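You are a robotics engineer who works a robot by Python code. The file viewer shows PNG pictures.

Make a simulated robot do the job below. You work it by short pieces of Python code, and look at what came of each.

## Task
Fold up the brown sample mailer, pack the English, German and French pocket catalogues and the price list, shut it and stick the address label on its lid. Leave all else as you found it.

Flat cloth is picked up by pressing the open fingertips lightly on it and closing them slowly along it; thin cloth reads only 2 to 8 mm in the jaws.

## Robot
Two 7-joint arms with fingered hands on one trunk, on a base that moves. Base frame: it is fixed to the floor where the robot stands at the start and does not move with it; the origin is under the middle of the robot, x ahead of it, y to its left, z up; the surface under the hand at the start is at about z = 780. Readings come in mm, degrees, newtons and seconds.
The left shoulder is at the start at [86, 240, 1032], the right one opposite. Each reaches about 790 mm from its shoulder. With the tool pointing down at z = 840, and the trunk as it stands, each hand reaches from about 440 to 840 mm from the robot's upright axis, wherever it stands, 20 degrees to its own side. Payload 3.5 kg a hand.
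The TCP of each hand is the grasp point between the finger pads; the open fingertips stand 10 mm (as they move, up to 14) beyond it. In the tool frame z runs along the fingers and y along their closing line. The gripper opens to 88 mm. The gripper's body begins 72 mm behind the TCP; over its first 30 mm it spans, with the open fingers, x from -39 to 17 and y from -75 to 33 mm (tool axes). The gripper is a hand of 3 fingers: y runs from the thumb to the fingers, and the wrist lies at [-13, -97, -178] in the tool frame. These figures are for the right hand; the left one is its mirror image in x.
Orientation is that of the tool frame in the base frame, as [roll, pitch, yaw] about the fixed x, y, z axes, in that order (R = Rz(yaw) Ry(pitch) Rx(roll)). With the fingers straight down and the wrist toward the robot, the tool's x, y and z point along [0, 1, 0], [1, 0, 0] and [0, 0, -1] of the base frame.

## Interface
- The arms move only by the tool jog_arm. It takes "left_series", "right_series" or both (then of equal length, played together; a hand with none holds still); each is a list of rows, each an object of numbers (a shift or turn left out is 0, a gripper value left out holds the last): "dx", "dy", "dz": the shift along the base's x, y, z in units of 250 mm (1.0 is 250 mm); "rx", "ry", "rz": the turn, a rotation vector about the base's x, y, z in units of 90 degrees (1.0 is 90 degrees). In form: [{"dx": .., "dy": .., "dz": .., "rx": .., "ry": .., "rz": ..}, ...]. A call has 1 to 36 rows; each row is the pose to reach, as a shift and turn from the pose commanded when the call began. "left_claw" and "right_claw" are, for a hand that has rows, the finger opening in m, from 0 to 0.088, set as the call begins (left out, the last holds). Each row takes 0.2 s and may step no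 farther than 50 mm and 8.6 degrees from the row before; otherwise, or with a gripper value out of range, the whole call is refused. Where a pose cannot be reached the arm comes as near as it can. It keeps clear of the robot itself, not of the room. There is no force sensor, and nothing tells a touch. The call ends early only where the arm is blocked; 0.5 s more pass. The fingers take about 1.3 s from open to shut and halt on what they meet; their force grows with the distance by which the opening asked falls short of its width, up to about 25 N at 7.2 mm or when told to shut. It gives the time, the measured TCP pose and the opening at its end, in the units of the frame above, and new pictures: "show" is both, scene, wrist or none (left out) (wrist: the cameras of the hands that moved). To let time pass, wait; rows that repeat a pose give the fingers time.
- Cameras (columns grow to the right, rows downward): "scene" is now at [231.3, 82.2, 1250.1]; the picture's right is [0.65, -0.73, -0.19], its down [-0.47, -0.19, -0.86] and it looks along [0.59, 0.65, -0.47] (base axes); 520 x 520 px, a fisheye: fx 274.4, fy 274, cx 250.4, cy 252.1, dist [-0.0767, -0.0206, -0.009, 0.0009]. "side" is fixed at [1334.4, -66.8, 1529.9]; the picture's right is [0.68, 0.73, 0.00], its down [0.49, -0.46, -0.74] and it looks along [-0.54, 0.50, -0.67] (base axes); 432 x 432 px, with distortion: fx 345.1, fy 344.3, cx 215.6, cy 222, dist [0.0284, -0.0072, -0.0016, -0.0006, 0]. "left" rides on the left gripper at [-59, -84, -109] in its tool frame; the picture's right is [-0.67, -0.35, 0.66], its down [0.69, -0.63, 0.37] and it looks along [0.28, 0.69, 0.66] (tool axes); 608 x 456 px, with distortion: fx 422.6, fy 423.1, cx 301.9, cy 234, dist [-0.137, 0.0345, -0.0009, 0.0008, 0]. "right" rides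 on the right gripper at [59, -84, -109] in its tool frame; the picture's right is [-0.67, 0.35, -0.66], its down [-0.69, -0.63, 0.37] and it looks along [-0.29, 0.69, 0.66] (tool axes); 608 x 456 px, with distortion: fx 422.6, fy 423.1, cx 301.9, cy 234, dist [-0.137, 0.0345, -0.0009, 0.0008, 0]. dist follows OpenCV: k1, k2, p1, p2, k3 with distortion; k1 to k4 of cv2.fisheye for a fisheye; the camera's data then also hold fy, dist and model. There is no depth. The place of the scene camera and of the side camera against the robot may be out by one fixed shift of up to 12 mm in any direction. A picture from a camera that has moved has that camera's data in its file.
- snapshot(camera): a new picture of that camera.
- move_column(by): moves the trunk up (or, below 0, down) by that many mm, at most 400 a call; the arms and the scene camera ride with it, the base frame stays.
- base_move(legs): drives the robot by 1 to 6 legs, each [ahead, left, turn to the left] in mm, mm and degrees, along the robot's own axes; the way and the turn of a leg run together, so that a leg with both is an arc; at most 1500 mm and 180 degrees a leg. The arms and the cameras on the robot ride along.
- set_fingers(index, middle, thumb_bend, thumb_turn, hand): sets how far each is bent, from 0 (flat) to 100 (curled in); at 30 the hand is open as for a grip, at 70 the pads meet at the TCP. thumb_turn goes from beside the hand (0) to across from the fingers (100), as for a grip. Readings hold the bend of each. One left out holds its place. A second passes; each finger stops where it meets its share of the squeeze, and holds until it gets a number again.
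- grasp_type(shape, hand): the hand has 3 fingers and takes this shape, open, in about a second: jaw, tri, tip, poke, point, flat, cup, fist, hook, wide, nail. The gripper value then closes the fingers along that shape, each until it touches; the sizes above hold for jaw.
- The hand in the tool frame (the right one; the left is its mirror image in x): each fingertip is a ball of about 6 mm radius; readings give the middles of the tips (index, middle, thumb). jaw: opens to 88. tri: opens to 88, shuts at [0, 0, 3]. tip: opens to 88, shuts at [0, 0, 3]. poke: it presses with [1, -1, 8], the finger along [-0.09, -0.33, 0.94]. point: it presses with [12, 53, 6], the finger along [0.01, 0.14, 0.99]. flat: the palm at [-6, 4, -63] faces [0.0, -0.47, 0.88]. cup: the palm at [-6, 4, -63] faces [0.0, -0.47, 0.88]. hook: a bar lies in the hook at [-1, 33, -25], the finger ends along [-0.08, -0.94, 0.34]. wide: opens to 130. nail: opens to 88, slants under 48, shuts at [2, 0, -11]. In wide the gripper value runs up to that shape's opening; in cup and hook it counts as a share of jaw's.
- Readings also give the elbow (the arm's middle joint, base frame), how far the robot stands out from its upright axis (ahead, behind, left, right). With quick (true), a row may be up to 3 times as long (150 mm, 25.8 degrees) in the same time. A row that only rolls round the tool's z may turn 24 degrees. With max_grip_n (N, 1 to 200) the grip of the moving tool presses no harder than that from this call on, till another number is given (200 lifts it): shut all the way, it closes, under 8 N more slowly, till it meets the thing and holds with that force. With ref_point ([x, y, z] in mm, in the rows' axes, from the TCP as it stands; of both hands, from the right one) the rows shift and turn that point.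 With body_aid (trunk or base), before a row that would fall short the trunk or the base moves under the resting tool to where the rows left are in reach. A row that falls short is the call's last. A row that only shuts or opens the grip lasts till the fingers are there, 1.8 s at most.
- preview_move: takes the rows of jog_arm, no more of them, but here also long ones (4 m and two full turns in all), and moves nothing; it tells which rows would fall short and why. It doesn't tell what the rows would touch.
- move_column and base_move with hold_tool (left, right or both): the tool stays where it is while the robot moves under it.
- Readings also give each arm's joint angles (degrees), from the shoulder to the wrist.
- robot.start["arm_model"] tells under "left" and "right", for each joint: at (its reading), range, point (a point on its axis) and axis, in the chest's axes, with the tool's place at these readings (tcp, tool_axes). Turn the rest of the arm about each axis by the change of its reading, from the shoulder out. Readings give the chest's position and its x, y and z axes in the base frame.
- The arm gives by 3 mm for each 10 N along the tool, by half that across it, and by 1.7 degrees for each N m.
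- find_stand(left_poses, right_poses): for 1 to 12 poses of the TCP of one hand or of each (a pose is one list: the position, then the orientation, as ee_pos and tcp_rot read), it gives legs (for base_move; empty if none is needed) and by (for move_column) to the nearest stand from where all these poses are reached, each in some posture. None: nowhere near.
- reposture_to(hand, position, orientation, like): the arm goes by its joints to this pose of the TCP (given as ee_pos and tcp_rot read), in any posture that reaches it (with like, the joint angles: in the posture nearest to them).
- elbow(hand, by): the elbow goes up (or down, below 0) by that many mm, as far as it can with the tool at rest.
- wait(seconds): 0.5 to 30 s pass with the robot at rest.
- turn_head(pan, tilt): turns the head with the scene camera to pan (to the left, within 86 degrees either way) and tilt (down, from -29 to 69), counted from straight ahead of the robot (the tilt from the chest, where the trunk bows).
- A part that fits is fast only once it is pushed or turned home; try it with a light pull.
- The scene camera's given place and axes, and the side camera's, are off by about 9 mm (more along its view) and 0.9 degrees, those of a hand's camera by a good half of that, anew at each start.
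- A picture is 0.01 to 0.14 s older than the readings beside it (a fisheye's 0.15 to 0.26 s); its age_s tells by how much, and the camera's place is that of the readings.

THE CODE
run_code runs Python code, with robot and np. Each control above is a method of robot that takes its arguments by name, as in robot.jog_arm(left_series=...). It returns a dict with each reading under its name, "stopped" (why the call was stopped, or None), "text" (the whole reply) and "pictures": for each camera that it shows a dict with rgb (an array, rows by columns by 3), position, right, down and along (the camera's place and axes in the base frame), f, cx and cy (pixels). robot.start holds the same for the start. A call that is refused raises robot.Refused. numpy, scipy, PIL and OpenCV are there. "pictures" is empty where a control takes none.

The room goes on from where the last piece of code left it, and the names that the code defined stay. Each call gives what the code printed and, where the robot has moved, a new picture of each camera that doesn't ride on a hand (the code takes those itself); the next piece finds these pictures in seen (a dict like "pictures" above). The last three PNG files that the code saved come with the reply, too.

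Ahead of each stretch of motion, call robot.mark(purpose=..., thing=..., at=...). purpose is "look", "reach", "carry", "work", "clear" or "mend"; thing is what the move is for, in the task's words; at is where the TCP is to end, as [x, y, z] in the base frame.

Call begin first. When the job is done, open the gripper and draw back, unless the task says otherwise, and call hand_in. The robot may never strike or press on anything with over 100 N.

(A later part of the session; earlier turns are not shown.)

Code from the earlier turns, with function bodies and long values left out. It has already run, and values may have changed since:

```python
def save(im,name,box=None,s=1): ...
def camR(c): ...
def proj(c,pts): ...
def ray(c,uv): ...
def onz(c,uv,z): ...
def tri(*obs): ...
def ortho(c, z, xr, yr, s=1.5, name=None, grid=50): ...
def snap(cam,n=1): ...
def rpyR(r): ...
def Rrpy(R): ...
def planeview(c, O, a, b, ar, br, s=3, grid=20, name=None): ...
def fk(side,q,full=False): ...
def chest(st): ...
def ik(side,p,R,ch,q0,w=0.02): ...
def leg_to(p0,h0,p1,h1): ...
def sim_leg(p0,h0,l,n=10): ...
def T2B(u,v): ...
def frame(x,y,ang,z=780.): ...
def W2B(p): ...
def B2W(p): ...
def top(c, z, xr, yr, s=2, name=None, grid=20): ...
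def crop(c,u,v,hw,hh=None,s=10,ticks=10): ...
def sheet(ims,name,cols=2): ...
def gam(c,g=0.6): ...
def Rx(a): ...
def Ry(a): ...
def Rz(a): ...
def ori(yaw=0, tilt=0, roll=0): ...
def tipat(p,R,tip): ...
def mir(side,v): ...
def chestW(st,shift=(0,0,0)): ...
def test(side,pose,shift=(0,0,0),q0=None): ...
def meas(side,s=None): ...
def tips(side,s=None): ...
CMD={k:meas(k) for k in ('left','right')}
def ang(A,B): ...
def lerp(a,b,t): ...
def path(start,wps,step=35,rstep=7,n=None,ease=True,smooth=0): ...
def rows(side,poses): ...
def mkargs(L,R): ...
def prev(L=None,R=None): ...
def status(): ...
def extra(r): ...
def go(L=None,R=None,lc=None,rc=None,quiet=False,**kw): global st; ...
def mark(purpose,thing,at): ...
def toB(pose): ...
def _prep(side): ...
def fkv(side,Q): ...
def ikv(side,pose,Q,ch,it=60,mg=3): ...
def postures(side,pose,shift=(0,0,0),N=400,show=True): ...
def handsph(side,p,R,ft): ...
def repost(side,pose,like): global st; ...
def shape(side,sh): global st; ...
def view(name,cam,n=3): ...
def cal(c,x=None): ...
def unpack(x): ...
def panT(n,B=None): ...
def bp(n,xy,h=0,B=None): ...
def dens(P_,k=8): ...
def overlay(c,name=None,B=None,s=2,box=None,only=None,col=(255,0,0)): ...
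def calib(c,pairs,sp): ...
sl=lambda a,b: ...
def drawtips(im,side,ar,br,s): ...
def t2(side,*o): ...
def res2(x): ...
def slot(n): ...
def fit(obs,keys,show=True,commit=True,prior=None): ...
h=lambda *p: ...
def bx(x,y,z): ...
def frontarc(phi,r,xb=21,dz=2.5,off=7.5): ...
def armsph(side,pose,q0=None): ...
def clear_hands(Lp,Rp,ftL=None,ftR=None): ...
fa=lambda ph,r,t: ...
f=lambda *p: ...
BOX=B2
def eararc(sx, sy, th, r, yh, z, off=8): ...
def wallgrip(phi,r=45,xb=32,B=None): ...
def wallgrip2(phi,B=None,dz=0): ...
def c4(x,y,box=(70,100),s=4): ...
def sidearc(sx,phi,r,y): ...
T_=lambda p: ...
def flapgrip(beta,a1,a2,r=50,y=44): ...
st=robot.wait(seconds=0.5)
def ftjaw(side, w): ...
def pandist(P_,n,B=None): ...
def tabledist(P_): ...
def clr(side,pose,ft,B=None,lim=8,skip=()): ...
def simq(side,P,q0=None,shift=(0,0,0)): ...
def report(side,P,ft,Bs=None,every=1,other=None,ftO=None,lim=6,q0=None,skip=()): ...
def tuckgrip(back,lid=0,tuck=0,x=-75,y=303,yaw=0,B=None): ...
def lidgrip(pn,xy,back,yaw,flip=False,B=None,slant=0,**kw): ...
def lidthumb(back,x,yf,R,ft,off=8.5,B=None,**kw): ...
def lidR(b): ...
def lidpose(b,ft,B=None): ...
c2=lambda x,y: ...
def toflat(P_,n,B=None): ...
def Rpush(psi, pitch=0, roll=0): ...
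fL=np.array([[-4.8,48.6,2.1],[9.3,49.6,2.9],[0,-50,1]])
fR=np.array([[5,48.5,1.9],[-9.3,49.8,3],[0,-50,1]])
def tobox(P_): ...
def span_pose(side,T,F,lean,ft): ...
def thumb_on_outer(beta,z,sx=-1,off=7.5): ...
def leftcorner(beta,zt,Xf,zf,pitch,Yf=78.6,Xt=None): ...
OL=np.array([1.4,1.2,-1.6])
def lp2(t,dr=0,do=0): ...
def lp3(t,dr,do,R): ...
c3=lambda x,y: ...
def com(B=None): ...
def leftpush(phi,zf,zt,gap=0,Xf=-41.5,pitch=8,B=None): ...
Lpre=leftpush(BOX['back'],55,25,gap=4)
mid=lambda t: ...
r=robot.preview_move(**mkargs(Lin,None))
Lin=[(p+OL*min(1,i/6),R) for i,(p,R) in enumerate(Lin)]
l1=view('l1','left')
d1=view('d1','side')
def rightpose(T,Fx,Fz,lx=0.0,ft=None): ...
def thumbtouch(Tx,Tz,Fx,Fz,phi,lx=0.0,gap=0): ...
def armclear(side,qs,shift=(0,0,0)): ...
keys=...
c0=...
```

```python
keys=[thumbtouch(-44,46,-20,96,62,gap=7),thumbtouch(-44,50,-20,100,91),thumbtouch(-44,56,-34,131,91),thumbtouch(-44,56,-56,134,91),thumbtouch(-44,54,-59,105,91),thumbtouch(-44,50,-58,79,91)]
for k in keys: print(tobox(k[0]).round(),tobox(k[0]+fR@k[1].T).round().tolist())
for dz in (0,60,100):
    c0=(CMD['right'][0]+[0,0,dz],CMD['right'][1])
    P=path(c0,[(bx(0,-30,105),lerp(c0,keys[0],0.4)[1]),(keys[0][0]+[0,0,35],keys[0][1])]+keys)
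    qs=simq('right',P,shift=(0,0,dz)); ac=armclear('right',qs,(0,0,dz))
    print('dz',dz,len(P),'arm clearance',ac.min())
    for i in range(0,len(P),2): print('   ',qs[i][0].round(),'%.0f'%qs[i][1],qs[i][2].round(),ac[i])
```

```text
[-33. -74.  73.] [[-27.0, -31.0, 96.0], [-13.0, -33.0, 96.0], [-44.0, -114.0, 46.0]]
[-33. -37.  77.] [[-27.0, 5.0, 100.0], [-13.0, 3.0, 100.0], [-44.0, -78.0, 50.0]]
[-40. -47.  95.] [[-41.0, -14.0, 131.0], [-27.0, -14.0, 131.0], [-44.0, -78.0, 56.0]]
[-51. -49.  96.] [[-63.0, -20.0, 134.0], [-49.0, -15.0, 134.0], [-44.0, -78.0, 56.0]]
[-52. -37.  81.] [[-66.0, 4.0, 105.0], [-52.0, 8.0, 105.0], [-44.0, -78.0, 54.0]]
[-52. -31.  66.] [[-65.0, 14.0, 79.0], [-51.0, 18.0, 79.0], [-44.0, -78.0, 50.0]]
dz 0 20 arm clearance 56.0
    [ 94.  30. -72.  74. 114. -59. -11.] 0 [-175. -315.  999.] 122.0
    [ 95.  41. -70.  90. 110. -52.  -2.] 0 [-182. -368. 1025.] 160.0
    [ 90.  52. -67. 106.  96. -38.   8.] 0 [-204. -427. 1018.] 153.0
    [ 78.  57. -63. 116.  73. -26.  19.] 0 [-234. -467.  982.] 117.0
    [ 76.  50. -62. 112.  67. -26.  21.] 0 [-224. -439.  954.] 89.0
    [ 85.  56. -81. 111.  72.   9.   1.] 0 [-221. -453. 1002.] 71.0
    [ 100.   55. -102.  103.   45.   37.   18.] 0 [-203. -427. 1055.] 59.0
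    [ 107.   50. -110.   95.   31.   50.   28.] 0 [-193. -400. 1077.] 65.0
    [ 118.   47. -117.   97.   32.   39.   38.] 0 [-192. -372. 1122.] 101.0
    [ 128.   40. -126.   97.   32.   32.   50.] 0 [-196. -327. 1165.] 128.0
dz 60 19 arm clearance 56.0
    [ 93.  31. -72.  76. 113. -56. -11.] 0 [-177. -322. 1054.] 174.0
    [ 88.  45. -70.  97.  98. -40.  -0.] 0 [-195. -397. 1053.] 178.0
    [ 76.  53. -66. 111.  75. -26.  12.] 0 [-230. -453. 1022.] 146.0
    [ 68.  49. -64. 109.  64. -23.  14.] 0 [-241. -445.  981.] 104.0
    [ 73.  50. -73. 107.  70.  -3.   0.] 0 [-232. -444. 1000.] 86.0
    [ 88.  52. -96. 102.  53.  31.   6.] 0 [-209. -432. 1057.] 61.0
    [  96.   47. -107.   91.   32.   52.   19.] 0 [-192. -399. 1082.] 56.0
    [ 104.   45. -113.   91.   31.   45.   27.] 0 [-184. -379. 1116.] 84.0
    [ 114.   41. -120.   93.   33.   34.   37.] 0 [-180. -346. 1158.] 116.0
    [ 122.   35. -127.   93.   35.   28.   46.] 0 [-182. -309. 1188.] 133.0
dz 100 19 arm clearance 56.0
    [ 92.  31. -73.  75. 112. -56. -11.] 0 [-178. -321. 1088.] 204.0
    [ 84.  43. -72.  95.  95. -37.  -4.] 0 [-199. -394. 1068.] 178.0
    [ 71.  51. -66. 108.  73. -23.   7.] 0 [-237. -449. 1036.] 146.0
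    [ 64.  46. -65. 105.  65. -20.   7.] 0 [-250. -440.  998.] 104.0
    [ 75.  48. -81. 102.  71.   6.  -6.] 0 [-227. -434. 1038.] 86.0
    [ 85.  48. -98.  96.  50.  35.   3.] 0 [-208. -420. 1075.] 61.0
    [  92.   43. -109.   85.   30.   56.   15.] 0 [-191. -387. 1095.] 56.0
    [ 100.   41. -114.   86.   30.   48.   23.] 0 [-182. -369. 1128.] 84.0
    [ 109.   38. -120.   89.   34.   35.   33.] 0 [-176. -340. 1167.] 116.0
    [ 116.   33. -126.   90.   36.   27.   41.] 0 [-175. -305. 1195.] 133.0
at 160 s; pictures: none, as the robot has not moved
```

```python
mark('clear','floor of the mailer',CMD['right'][0]+[0,0,70])
st=robot.move_column(by=70,hold_tool='left'); extra(st)
status()
print(st['chest position'],st['chest axes'],st['trunk travel left (down, up)'])
s1=view('s1','scene'); d1=view('d1','side')
overlay(s1,'o2.png',s=4,box=(30,90,330,370)); overlay(d1,'o3.png',s=6,box=(220,90,410,270))
```

```text
left tcp [-120.8  226.3  823.6] off [-0.1 -2.8  1.4] ang 0.3 w 82.6 q [ 16.  23.  20.  75. 143. -91.   4.] elbow [-476.  308.  840.]
    tips [[-75.7, 221.0, 844.1], [-69.9, 221.1, 830.7], [-168.4, 227.8, 807.4]] tool [[-5.0, 49.5, 2.0], [9.5, 50.7, 3.4], [-0.2, -50.3, 1.3]] [30.0, 30.0, 34.0, 98.0]
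right tcp [-21.2  35.2 855.3] off [-0.2 -0.8 69.1] ang 0.2 w 83.2 q [ 79.  15. -50.  56. 103. -78. -17.] elbow [-225. -266. 1022.]
    tips [[-22.1, 84.0, 853.3], [-8.1, 84.6, 851.5], [-26.6, -15.4, 854.1]] tool [[5.0, 48.5, 1.9], [-8.9, 50.3, 3.7], [1.0, -50.9, 1.3]] [30.0, 30.0, 34.0, 97.0]
[577.1, 1211.0, 1117.1] [[0.3043, -0.9355, -0.1797], [0.9509, 0.3096, -0.0012], [0.0568, -0.1705, 0.9837]] [-195.0, 260.0]
at 162 s; pictures: scene, side, o2.png, o3.png
```

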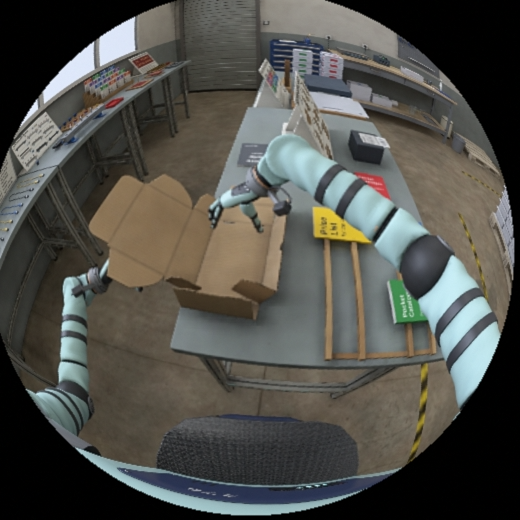

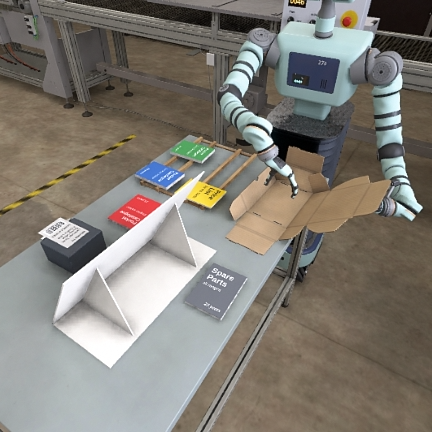

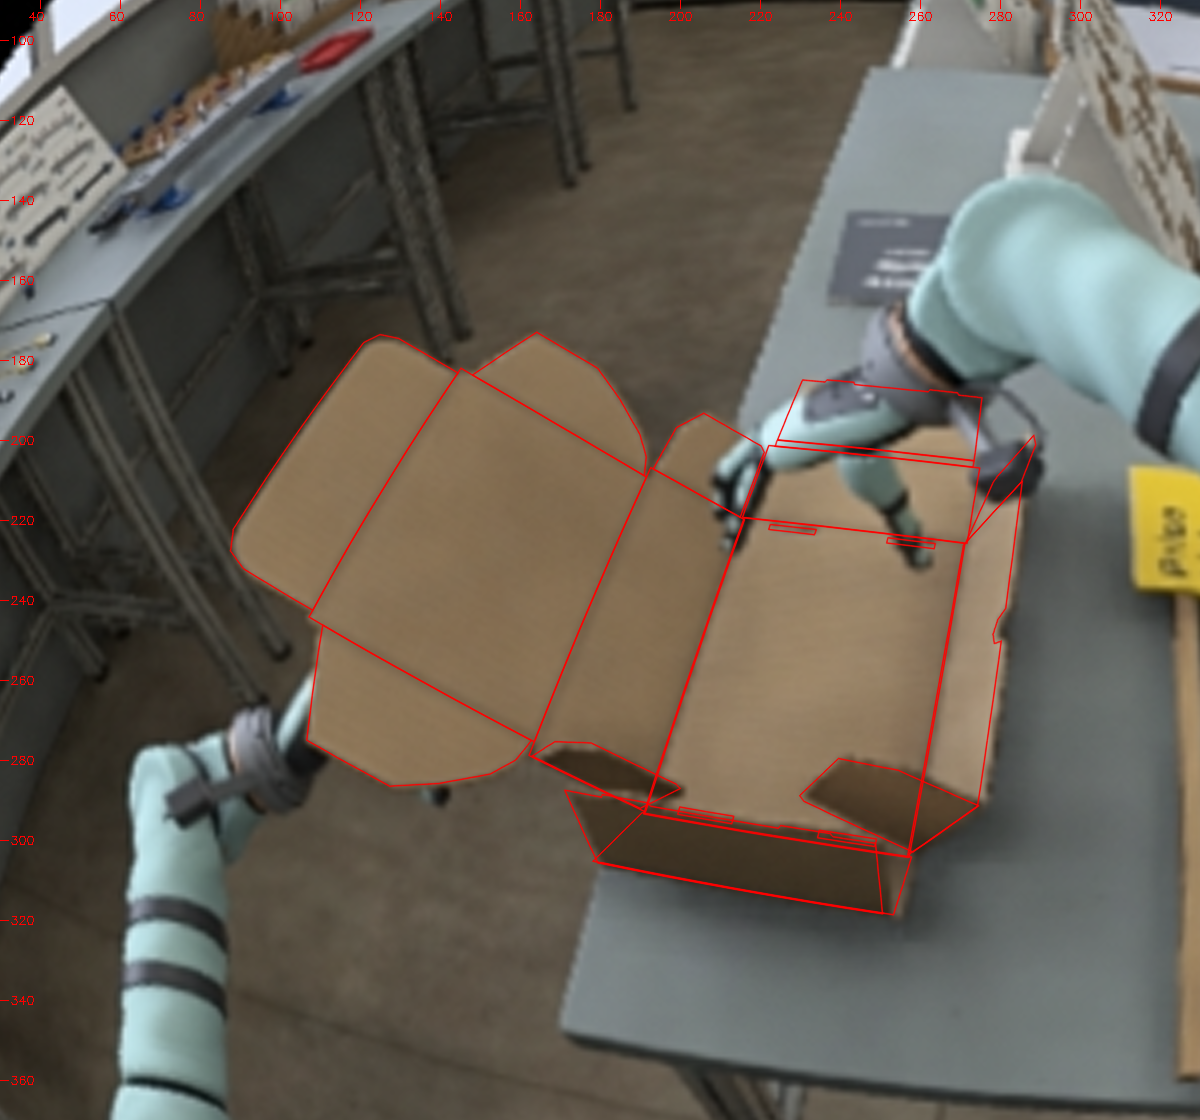

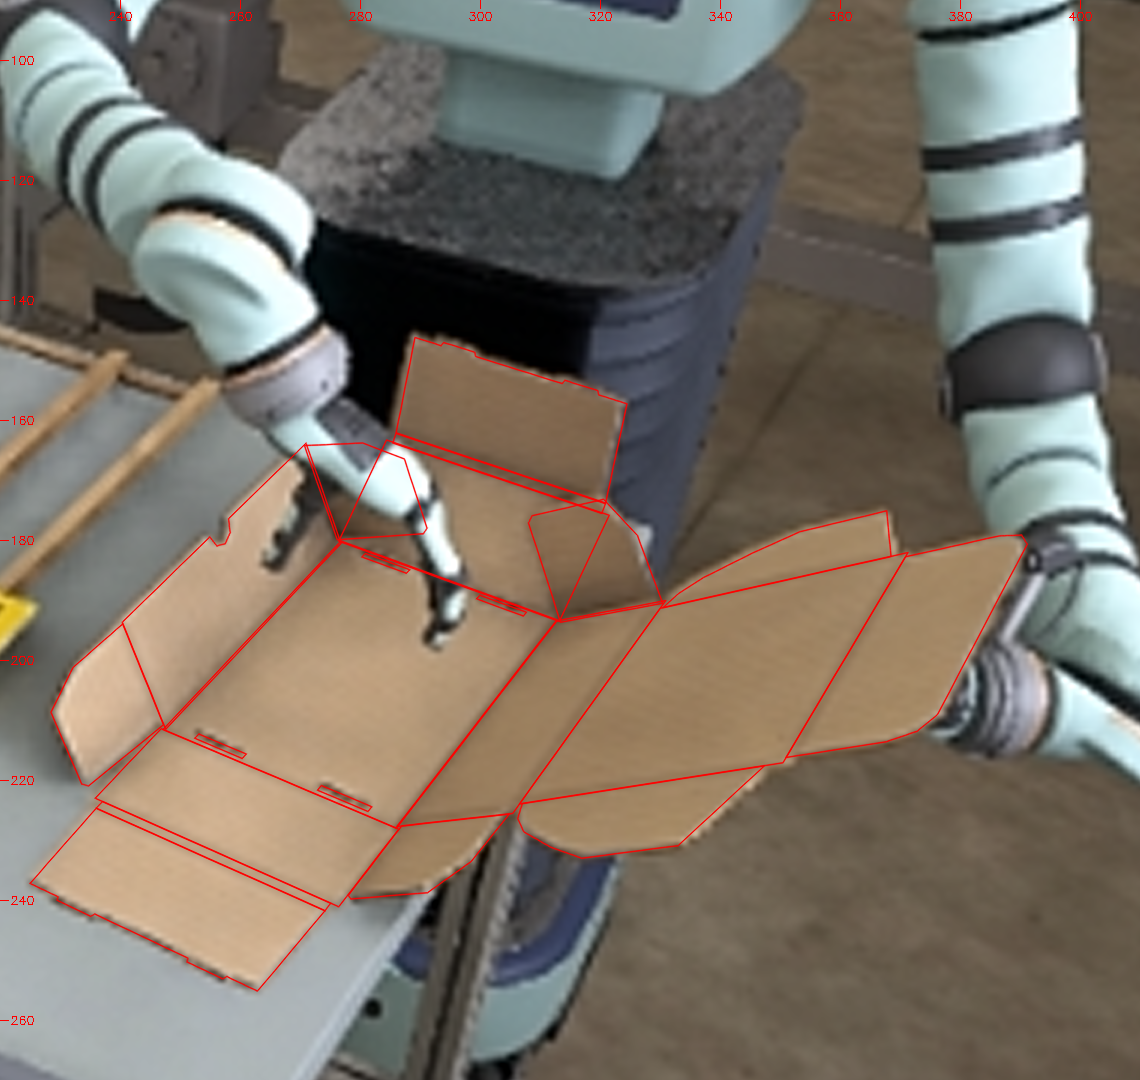

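```python
CMD['right']=(CMD['right'][0]+[0,0,70],CMD['right'][1])
c0=CMD['right']; k0=keys[0]
Rin=path(c0,[(bx(-14,-56,108),lerp(c0,k0,0.65)[1]),(k0[0]+Rz(BOX['a'])@[0,-5,22],k0[1],25),(k0[0],k0[1],14)],smooth=0.6)
report('right',Rin,fR,BOX,lim=12)
r=robot.preview_move(**mkargs(None,Rin)); print(r['text'][:200])
if r['text'].startswith('every'):
    mark('reach','front wall of the mailer',Rin[-1][0]); go(R=Rin)
    r1=view('r1','right'); overlay(r1,'o1.png',s=2); print(tobox(tips('right')).round(1))
```

```text
0 [-28.  29. 861.] [] hands 143.0 [ 76.  18. -49.  62. 102. -75. -15.] err 0
1 [-41.  14. 871.] [] hands 157.0 [ 70.  24. -47.  75.  99. -70. -11.] err 0
2 [-54.  -0. 881.] [] hands 173.0 [ 65.  29. -45.  85.  95. -64.  -9.] err 0
3 [-66. -14. 887.] [] hands 189.0 [ 59.  32. -42.  93.  92. -59.  -8.] err 0
4 [-78. -26. 883.] [] hands 202.0 [ 52.  34. -39.  99.  88. -52.  -9.] err 0
5 [-86. -33. 874.] ['front:t_tip:7'] hands 209.0 [ 46.  34. -37. 102.  85. -47. -13.] err 0
6 [-86. -31. 861.] ['front:t_tip:7'] hands 205.0 [ 45.  33. -38. 101.  85. -46. -15.] err 0
7 [-86. -30. 855.] ['front:t3:8'] hands 202.0 [ 45.  33. -38. 100.  85. -46. -16.] err 0
every row is in reach
right fingertips at the last pose, as now bent (base frame): [[788.0, 761.0, 879.0], [789.0, 747.0, 878.0], [701.0, 759.0, 828.0]]
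  >> right joints allow a turn about the tool's z of: [80.0, -230.0]
left tcp [-120.7  226.5  823.9] off [ 0.1 -2.6  1.7] ang 0.3 w 82.6 q [ 16.  23.  20.  75. 143. -91.   4.] elbow [-472.  306.  843.]
    tips [[-75.6, 221.1, 844.4], [-69.7, 221.3, 831.0], [-168.2, 228.0, 807.6]] tool [[-5.0, 49.5, 2.0], [9.5, 50.7, 3.4], [-0.2, -50.3, 1.3]] [30.0, 30.0, 34.0, 98.0]
right tcp [-86.1 -30.2 857.3] off [ 0.2 -0.7  2.2] ang 0.3 w 83.2 q [ 44.  33. -38. 101.  84. -46. -15.] elbow [-325. -410.  911.]
    tips [[-76.7, 11.6, 880.5], [-63.1, 8.8, 880.6], [-101.3, -70.5, 830.0]] tool [[5.0, 48.5, 1.9], [-8.7, 50.1, 3.0], [1.0, -50.9, 1.3]] [30.0, 30.0, 34.0, 97.0]
[[ -26.8  -31.8   98.1]
 [ -13.   -33.6   98.2]
 [ -44.9 -115.6   47.6]]
at 164 s; pictures: scene, side, o1.png
```

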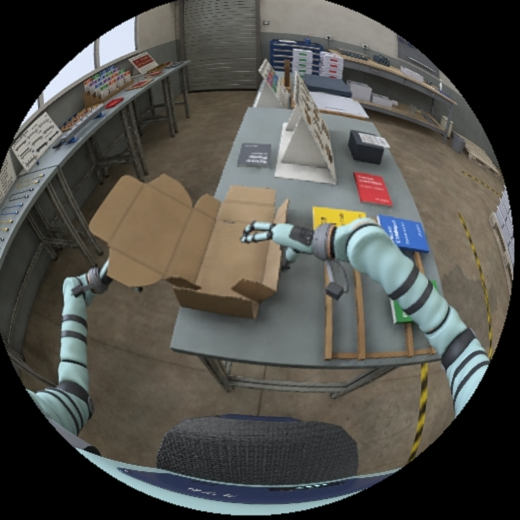

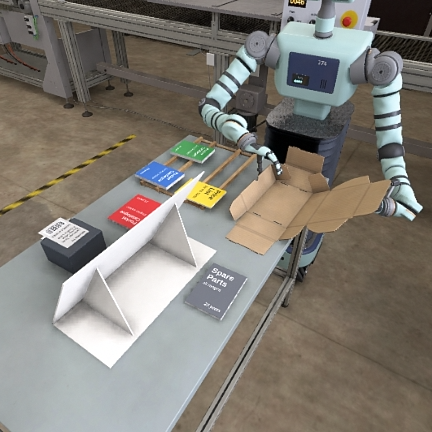

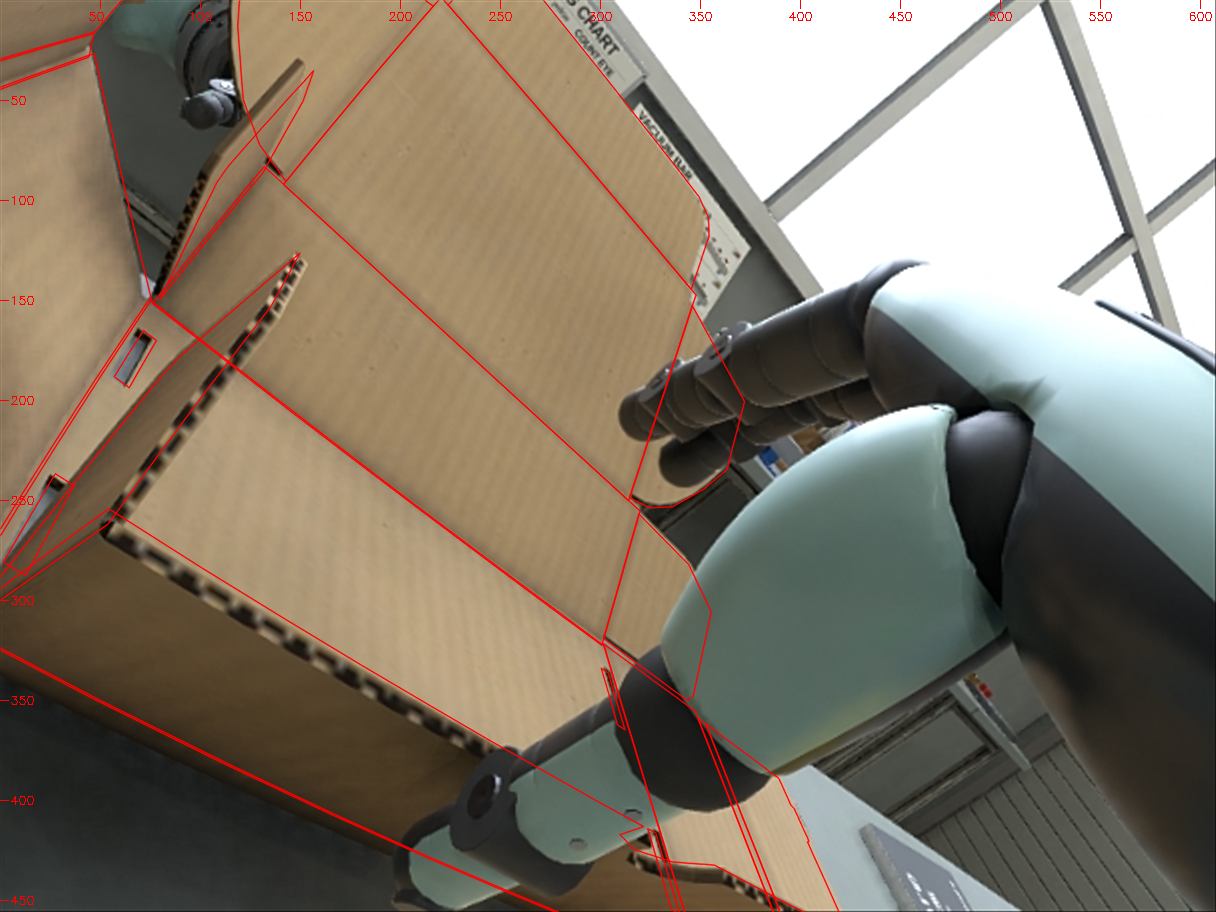

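```python
OL=np.array([0.3,2.6,-1.6]); OR=np.array([-0.2,1.4,-2.2])
pb=[36,40,46,53,61,69,76,82,86,88]; pf=[62,67,74,82,89,91,91,91,91,91]
LB=[(lambda p:(p[0]+OL,p[1]))(leftpush(b,np.interp(b,[36,80],[55,43]),np.interp(b,[36,80],[25,10.5]))) for b in pb]
RB=[(lambda p:(p[0]+OR,p[1]))(thumbtouch(-44,np.interp(f,[62,91],[46,48]),-20,np.interp(f,[62,91],[96,99]),f)) for f in pf]
Bs=[dict(BOX,back=b,front=f) for b,f in zip(pb,pf)]
report('left',LB,fL,Bs,other=RB,lim=5,every=2); report('right',RB,fR,Bs,other=LB,lim=5,every=3)
r=robot.preview_move(**mkargs(LB,RB)); print(r['text'][:200])
```

```text
0 [-123.  219.  822.] ['lid:i_tip:3'] hands 183.0 [ 16.  22.  19.  75. 142. -91.   3.] err 0
2 [-125.  190.  819.] ['lid:i_tip:3'] hands 142.0 [ 15.  19.  18.  79. 138. -87.   3.] err 0
4 [-127.  163.  815.] ['back:i_tip:3', 'lid:i_tip:3'] hands 106.0 [ 14.  15.  16.  81. 135. -85.   1.] err 0
6 [-128.  144.  810.] ['back:i_tip:3'] hands 89.0 [ 14.  13.  16.  82. 133. -84.  -0.] err 0
8 [-129.  134.  809.] ['back:i_tip:3', 'table:t_tip:4'] hands 82.0 [ 13.  12.  15.  83. 132. -83.  -1.] err 0
9 [-129.  133.  809.] ['back:i_tip:3', 'table:t_tip:4'] hands 80.0 [ 13.  12.  15.  83. 132. -83.  -1.] err 0
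0 [-86. -21. 853.] ['front:t3:-1'] hands 183.0 [ 45.  31. -38.  99.  84. -46. -16.] err 0
3 [-84.   0. 855.] ['front:t_tip:-1'] hands 123.0 [ 46.  28. -39.  97.  81. -45. -14.] err 0
6 [-84.   8. 855.] ['front:t_tip:-1'] hands 89.0 [ 47.  27. -39.  96.  80. -45. -13.] err 0
9 [-84.   8. 855.] ['front:t_tip:-1'] hands 80.0 [ 47.  27. -39.  96.  80. -45. -13.] err 0
every row is in reach
left fingertips at the last pose, as now bent (base frame): [[893.0, 803.0, 832.0], [895.0, 797.0, 819.0], [874.0, 891.0, 793.0]]
right fingertips at the last pose, as now bent (
at 164 s; pictures: scene, side
```

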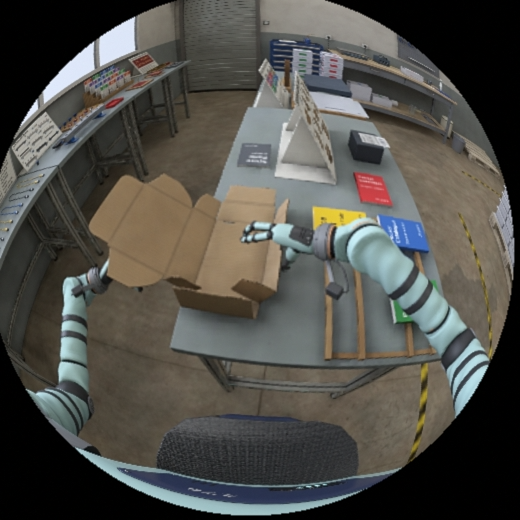

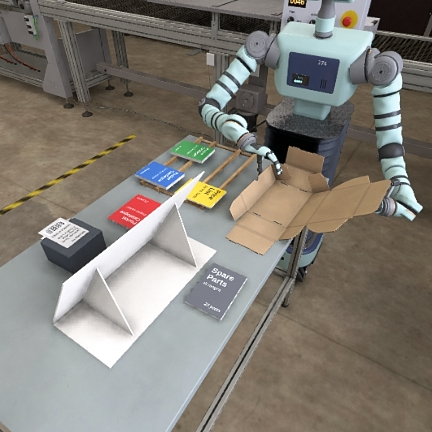

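```python
mark('work','front and back walls of the mailer',LB[-1][0]); go(L=LB,R=RB)
BOX.update(back=86,front=91,ebN=82)
r1=view('r1','right'); l1=view('l1','left'); s1=view('s1','scene')
overlay(r1,'o1.png',s=2); overlay(l1,'o2.png',s=2); overlay(s1,'o3.png',s=5,box=(130,110,350,340))
print(tobox(tips('left')).round(1),tobox(tips('right')).round(1))
```

```text
>> left joints allow a turn about the tool's z of: [50.0, -160.0]
  >> right joints allow a turn about the tool's z of: [70.0, -230.0]
left tcp [-129.3  133.   810.3] off [-0.2  0.3  1.3] ang 0.4 w 82.1 q [ 12.  12.  14.  85. 132. -80.  -1.] elbow [-495.  253.  816.]
    tips [[-86.0, 128.5, 832.5], [-78.6, 127.9, 818.9], [-176.3, 134.4, 792.6]] tool [[-5.7, 48.5, 1.3], [9.5, 50.7, 3.4], [-0.2, -50.3, 1.3]] [30.0, 30.0, 34.0, 97.0]
right tcp [-83.    7.5 855.1] off [ 0.7 -0.5 -0.3] ang 0.2 w 80.0 q [ 47.  28. -40.  98.  79. -45. -12.] elbow [-312. -385.  905.]
    tips [[-73.8, 49.1, 878.8], [-60.3, 46.4, 878.9], [-96.1, -30.2, 828.7]] tool [[5.0, 48.5, 1.9], [-8.7, 50.1, 3.0], [0.0, -47.8, 1.6]] [30.0, 30.0, 38.0, 97.0]
[[ -45.1   84.    50.1]
 [ -37.6   83.9   36.5]
 [-135.6   82.9   10.2]] [[-26.8   5.8  96.4]
 [-13.1   4.1  96.5]
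 [-42.9 -75.   46.3]]
at 168 s; pictures: scene, side, o1.png, o2.png, o3.png
```

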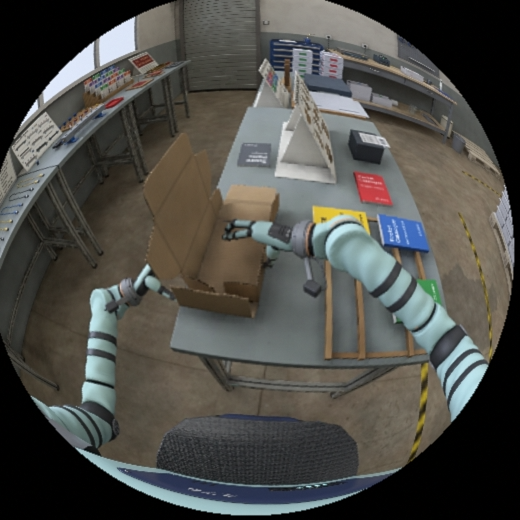

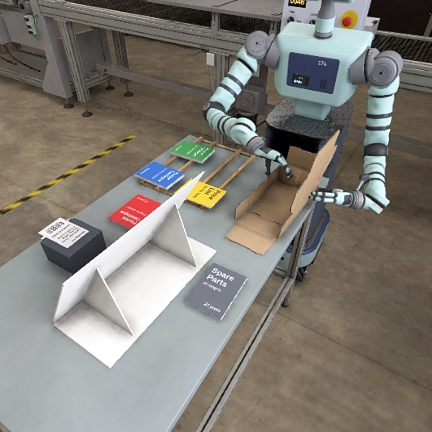

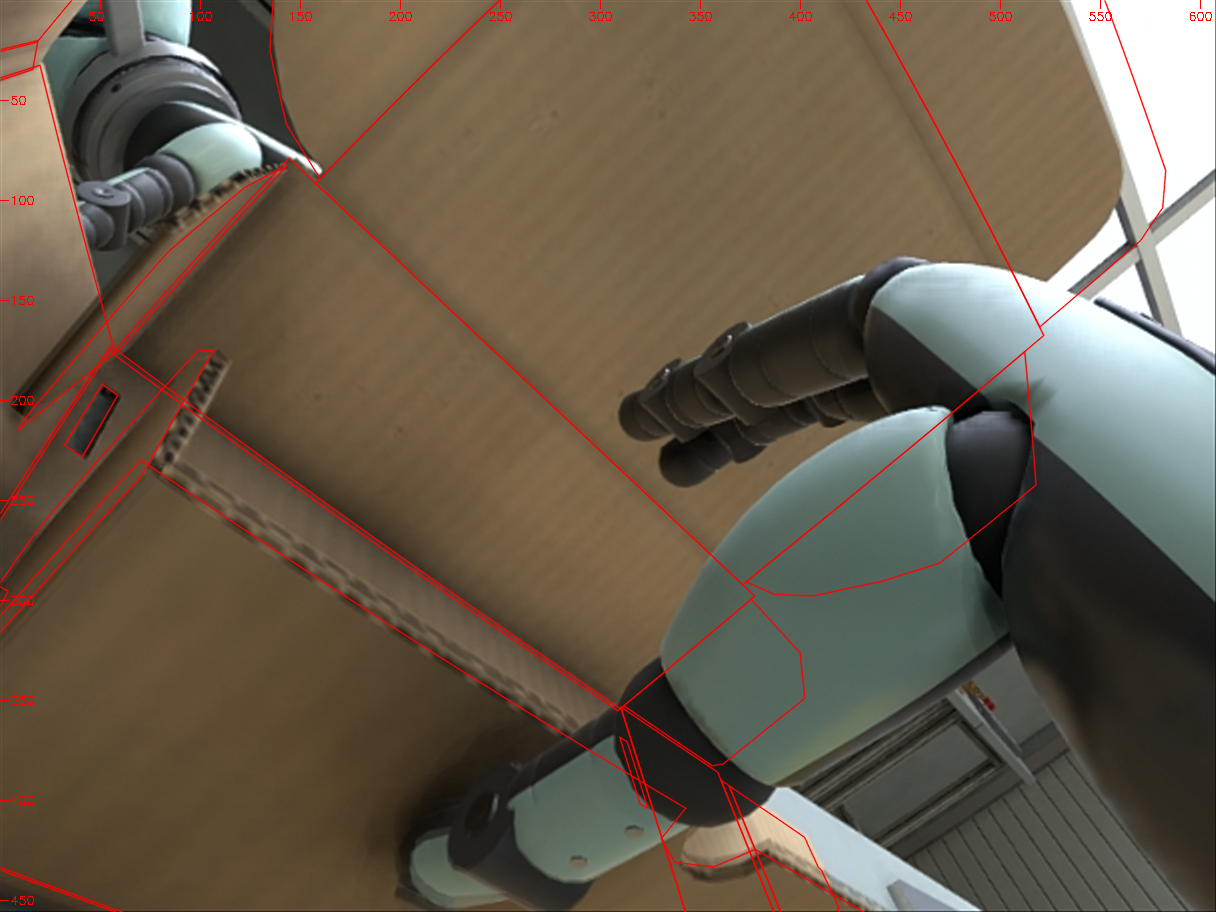

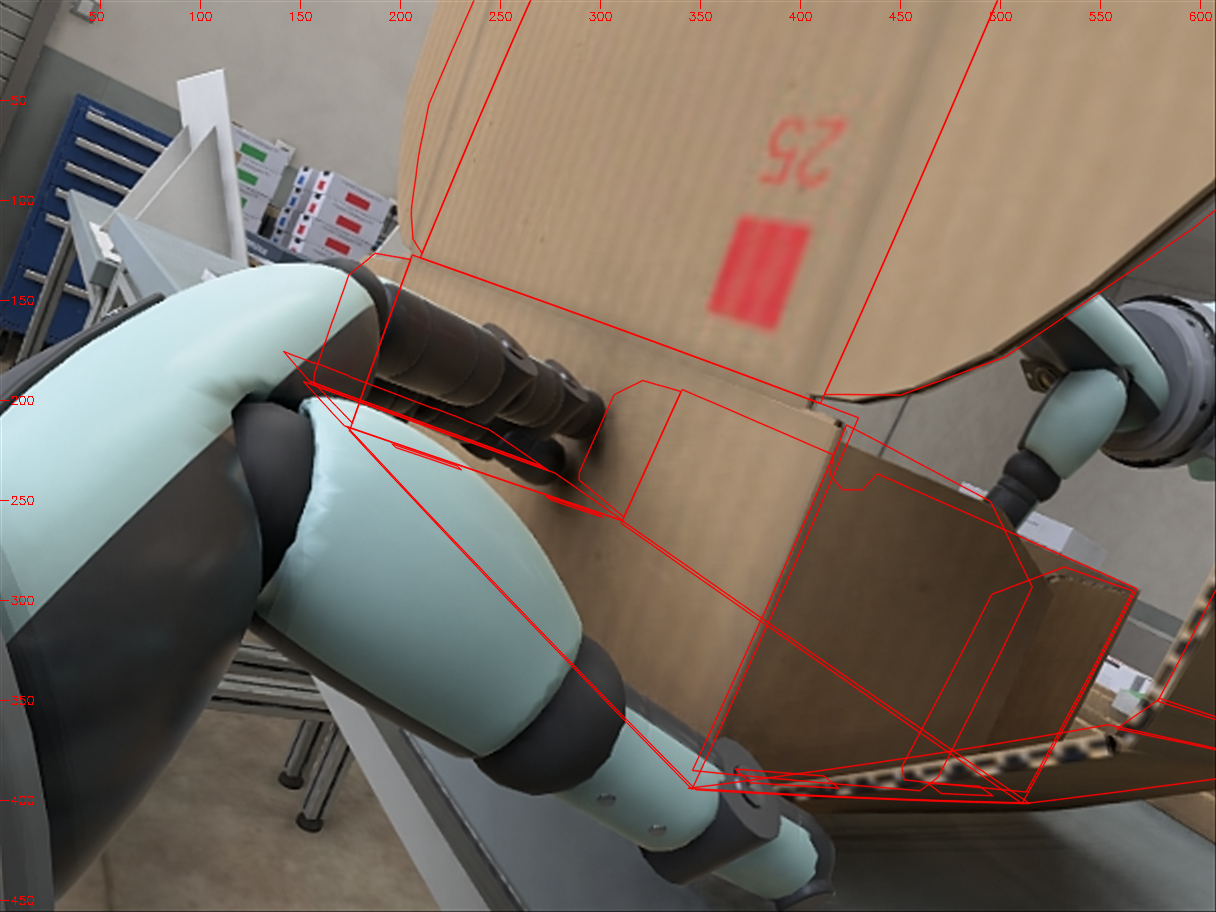

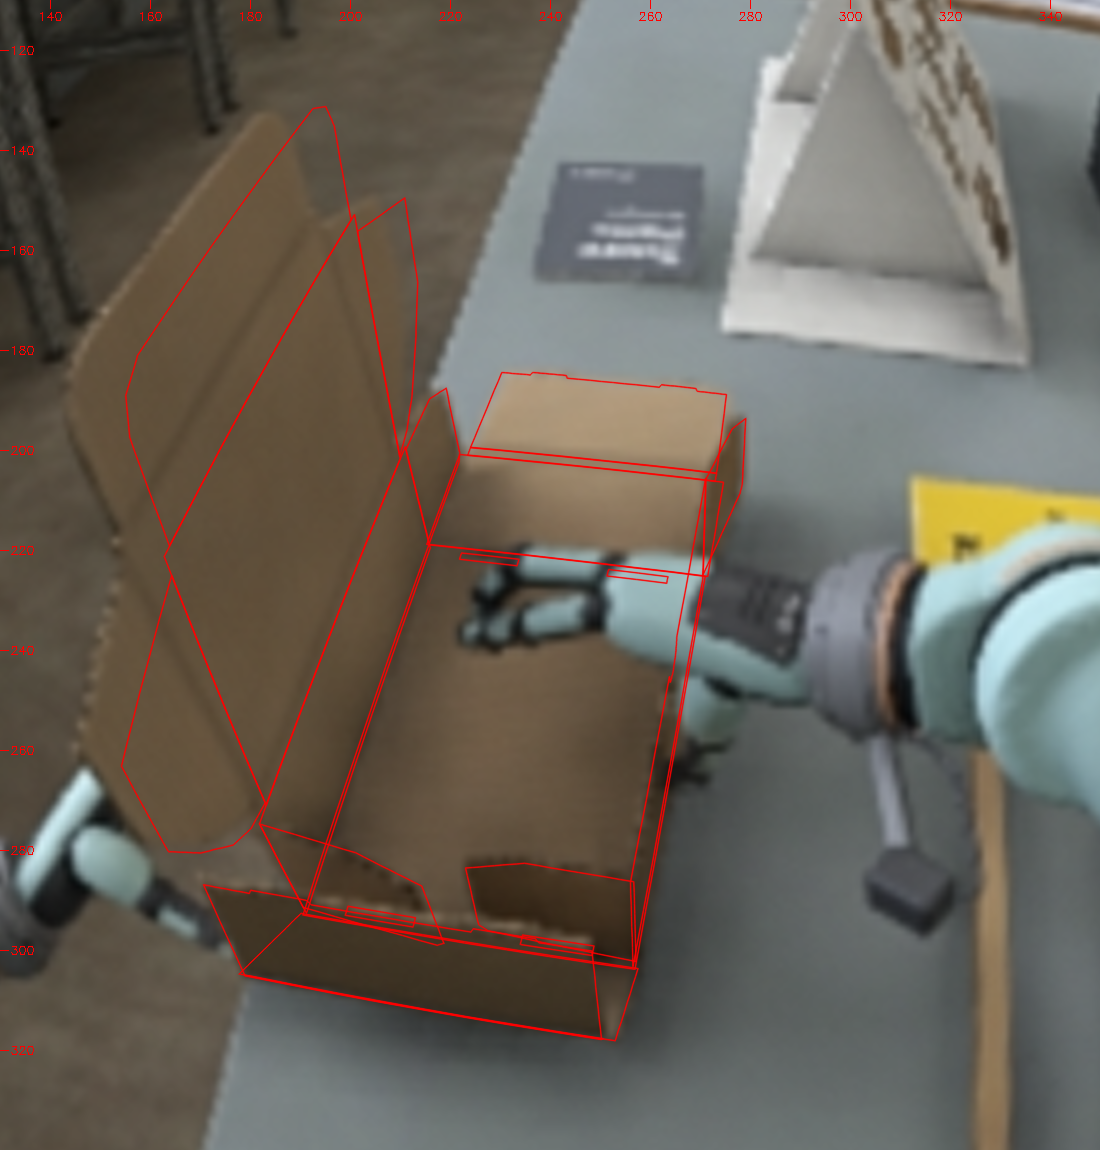

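```python
c5=lambda x,y,b=(130,110),s=5:(b[0]+x/s,b[1]+y/s)
fit([(s1,('lid',(-99.5,280.8)),c5(118,549)),(s1,('lid',(99.5,280.8)),c5(325,221)),(s1,('dF',(160,252)),c5(376,202)),(s1,('dN',(-160,252)),c5(76,753)),
     (l1,('back',(-108.2,141.3)),h(843,424)),(l1,('lid',(-99.5,141.3)),h(810,402)),(r1,('lid',(-99.5,141.3)),h(322,172)),
     (s1,('outF',(179.7,72.5)),c5(460,455)),(s1,('inF',(254.2,-66)),c5(727,395)),(s1,('inF',(254.2,66)),c5(502,373)),(s1,('base',(-109.7,-71.3)),c5(637,968)),
     (r1,slot('NB++'),h(117,394)),(r1,slot('NB+-'),h(86,456)),(r1,('front',(-108.2,-140.5)),h(163,470)),(s1,('front',(-108.2,-140.5)),c5(630,882))],['x','y','a','back','lid','front'])
overlay(r1,'o1.png',s=2); overlay(l1,'o2.png',s=2)
print(toflat(tips('left'),'back').round(1),toflat(tips('right'),'front').round(1))
```

```text
{'x': -46.1, 'y': 42.4, 'a': -3.7, 'back': 83.9, 'lid': -1.2, 'front': 91.7} resid [[0.6, 1.0], [-2.5, -1.1], [-1.1, -0.7], [2.3, 1.7], [2.3, -5.5], [-0.3, -1.8], [-2.7, 5.0], [-1.3, -0.4], [-1.6, -0.8], [-1.5, -0.4], [-0.2, -0.8], [0.8, 1.2], [-0.5, 1.4], [-1.7, -0.5], [-0.1, -1.1]]
[[ -45.3  123.4   -7.5]
 [ -37.9  109.9   -8.8]
 [-135.9   83.8  -11.9]] [[ -28.1 -170.9   72.4]
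 [ -14.4 -170.9   70.5]
 [ -45.2 -118.4   -6.7]]
at 168 s; pictures: o1.png, o2.png
```

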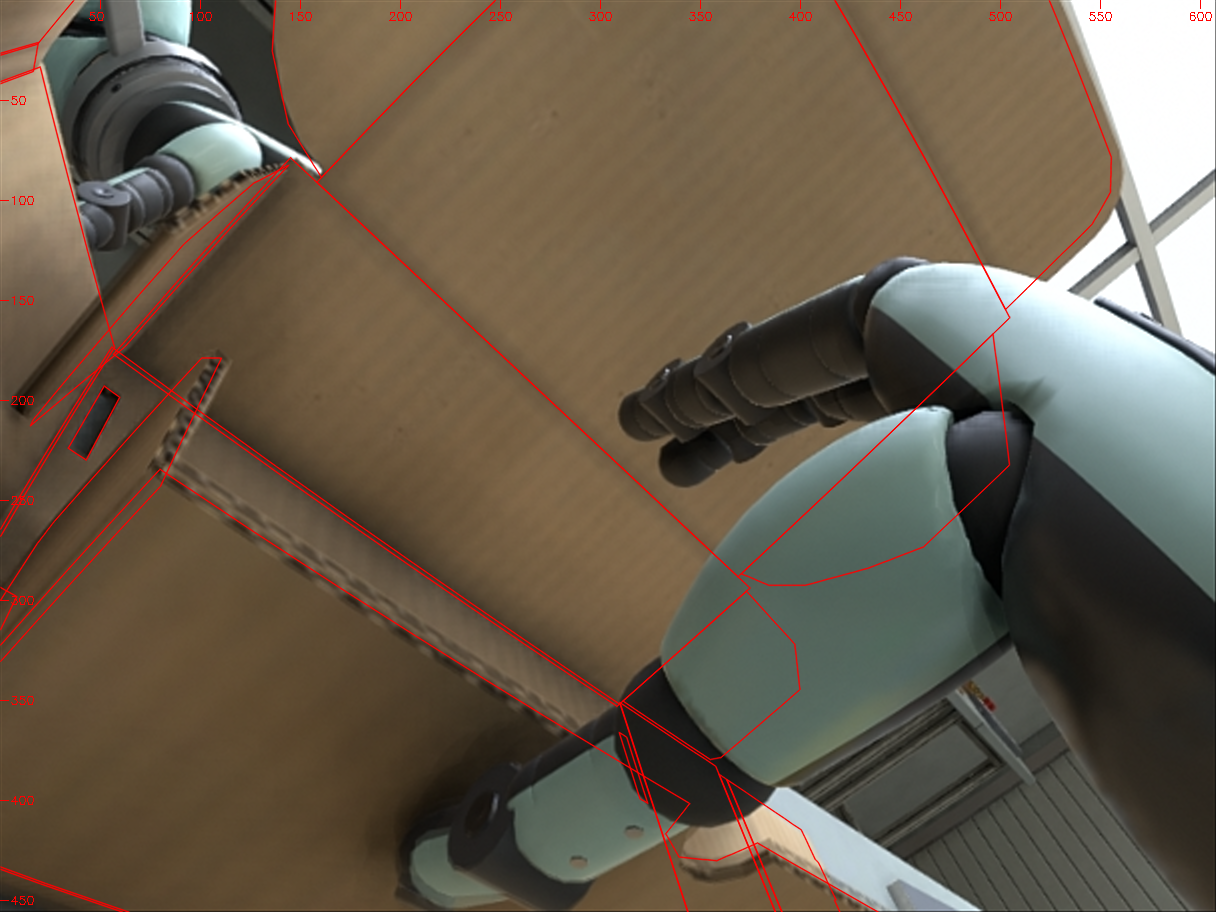

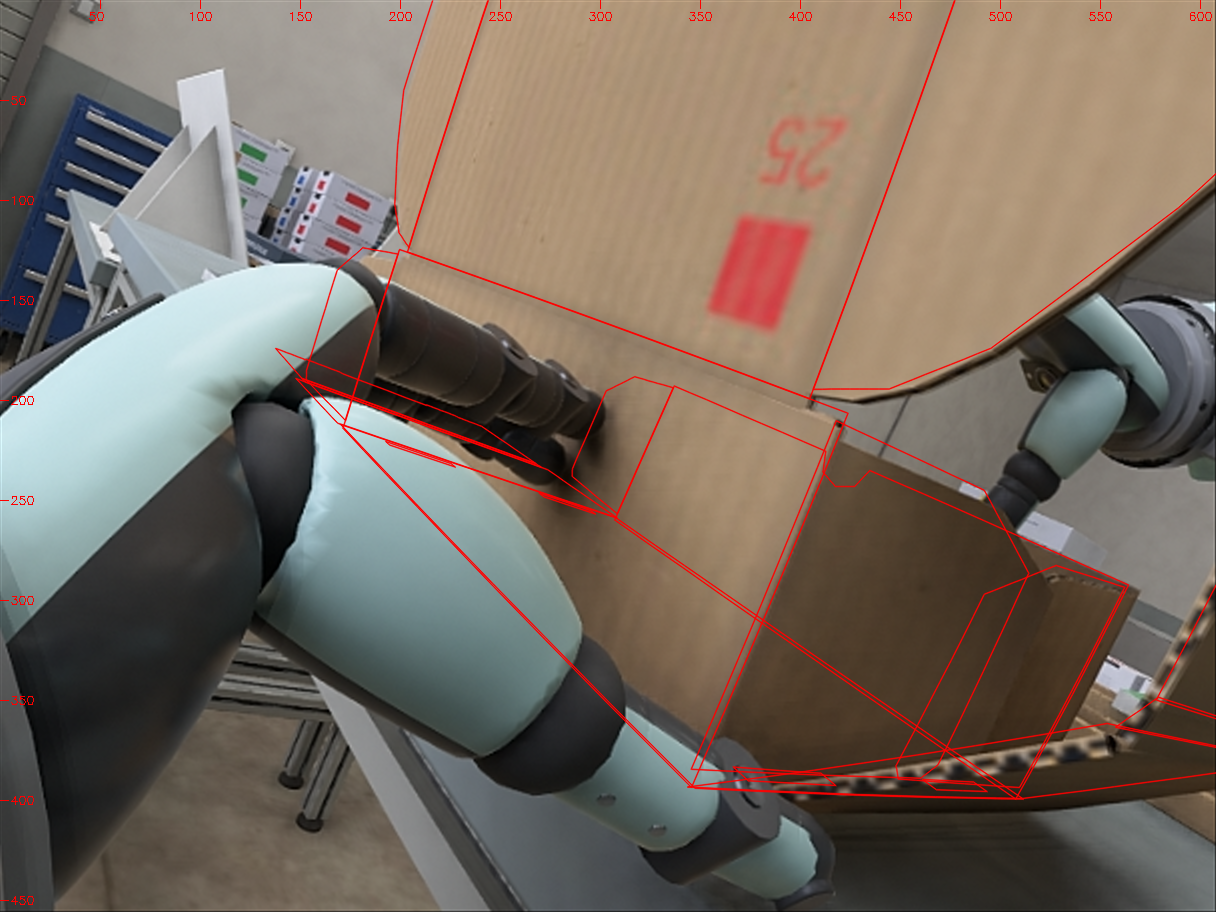

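```python
OL=CMD['left'][0]-meas('left')[0]; print(OL)
fL=np.array(st['left_fingertips'])
sched=[(41,10,-42,82,None),(43,11.5,-42.5,81.3,None),(47,16,-43,80.7,None),(54,23,-43.7,80.2,None),(62,31,-44.3,79.8,None),(70,39,-45,79.5,None),(77,45,-45.5,79.3,None),(83,49,-46,79.2,None),(87,51,-46.3,79.2,None),(89,52,-46.5,79.2,None)]
LC=[];Bs=[]
for k,(b,zt,Xf,Yf,_) in enumerate(sched):
    Xt=thumb_on_outer(b,zt)
    if k==0: Xt=-135.2
    if k==1: Xt=-134.6
    pose,Yt=leftcorner(b,zt,Xf,43.3,8,Yf=Yf,Xt=Xt); LC.append((pose[0]+OL,pose[1])); Bs.append(dict(BOX,outN=b,back=np.interp(k,[0,6],[84,88.5]),ebN=max(81,b)))
    print(b,tobox(pose[0]+pose[1]@fL[2]).round(1),round(ang(pose[1],LC[k-1][1] if k else CMD['left'][1]),1))
report('left',LC,fL,Bs,lim=6); print(clr('right',CMD['right'],fR,Bs[-1],15))
LCp=path(CMD['left'],LC,step=12,rstep=5.5); print(len(LCp))
r=robot.preview_move(**mkargs(LCp,None)); print(r['text'][:200])
```

```text
[ 0.2 -0.3 -1.3]
41 [-136.    76.9    9.7] 3.6
43 [-135.4   63.1   11.2] 8.1
47 [-136.6   59.    15.8] 3.4
54 [-137.2   51.4   22.8] 5.8
62 [-136.    42.    30.9] 7.1
70 [-133.    32.3   39. ] 7.4
77 [-128.7   24.    45. ] 6.4
83 [-124.    17.1   49. ] 5.4
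87 [-120.6   12.8   51.1] 3.5
89 [-118.7   10.7   52.1] 1.8
0 [-130.  129.  809.] ['back:i_tip:-2', 'outN:t_tip:3', 'table:t_tip:4'] hands 80.0 [ 11.  10.  14.  87. 129. -78.  -3.] err 0
1 [-130.  121.  809.] ['back:i_tip:-3', 'outN:t_tip:2', 'table:t_tip:5'] hands 79.0 [  7.   5.  15.  94. 121. -69.  -4.] err 0
2 [-131.  119.  812.] ['back:i_tip:-3', 'outN:t3:-0'] hands 78.0 [  5.   4.  14.  97. 117. -65.  -0.] err 0
3 [-132.  115.  815.] ['back:i_tip:-3', 'outN:t3:-0'] hands 78.0 [  3.   3.  13. 102. 108. -59.   6.] err 0
4 [-132.  110.  819.] ['back:i_tip:-2', 'outN:t_tip:1'] hands 77.0 [ -0.   1.  11. 108.  97. -53.  14.] err 0
5 [-132.  105.  823.] ['back:i_tip:-2', 'outN:t_tip:1'] hands 77.0 [ -3.  -3.   9. 113.  84. -48.  25.] err 0
6 [-130.  101.  826.] ['back:i_tip:-1', 'ebN:t_tip:5', 'outN:t_tip:1'] hands 77.0 [ -4.  -8.   8. 116.  72. -46.  32.] err 0
7 [-128.   97.  828.] ['back:i_tip:-1', 'ebN:t_tip:1', 'outN:t_tip:1'] hands 77.0 [ -5. -14.   8. 118.  64. -45.  36.] err 0
8 [-127.   95.  829.] ['back:i_tip:-1', 'ebN:t_tip:1', 'outN:t_tip:0'] hands 77.0 [ -6. -19.   8. 119.  59. -44.  37.] err 0
9 [-126.   94.  830.] ['back:i_tip:-1', 'ebN:t_tip:2', 'outN:t_tip:0'] hands 77.0 [ -7. -20.   8. 120.  56. -43.  38.] err 0
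['front:t_tip:-0', 'inN:thenar:6']
11
every row is in reach
left fingertips at the last pose, as now bent (base frame): [[879.0, 806.0, 833.0], [889.0, 803.0, 819.0], [806.0, 858.0, 835.0]]
at 170 s; pictures: scene, side
```

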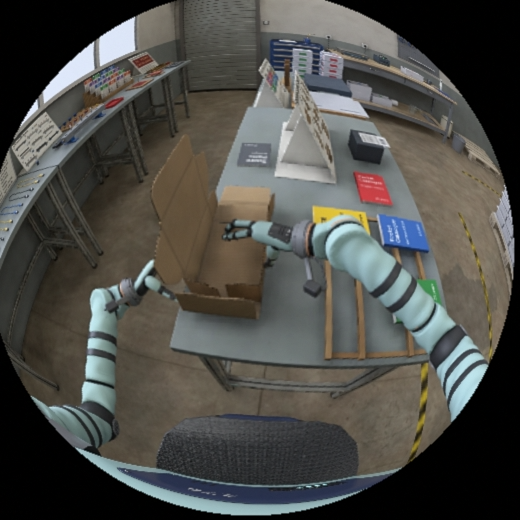

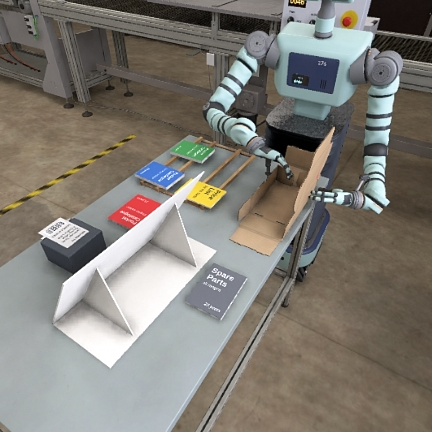

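```python
r1=view('r1','right'); l1=view('l1','left'); s1=view('s1','scene')
overlay(r1,'o1.png',s=2); overlay(l1,'o2.png',s=2); overlay(s1,'o3.png',s=5,box=(130,110,350,340))
```

```text
at 173 s; pictures: o1.png, o2.png, o3.png
```

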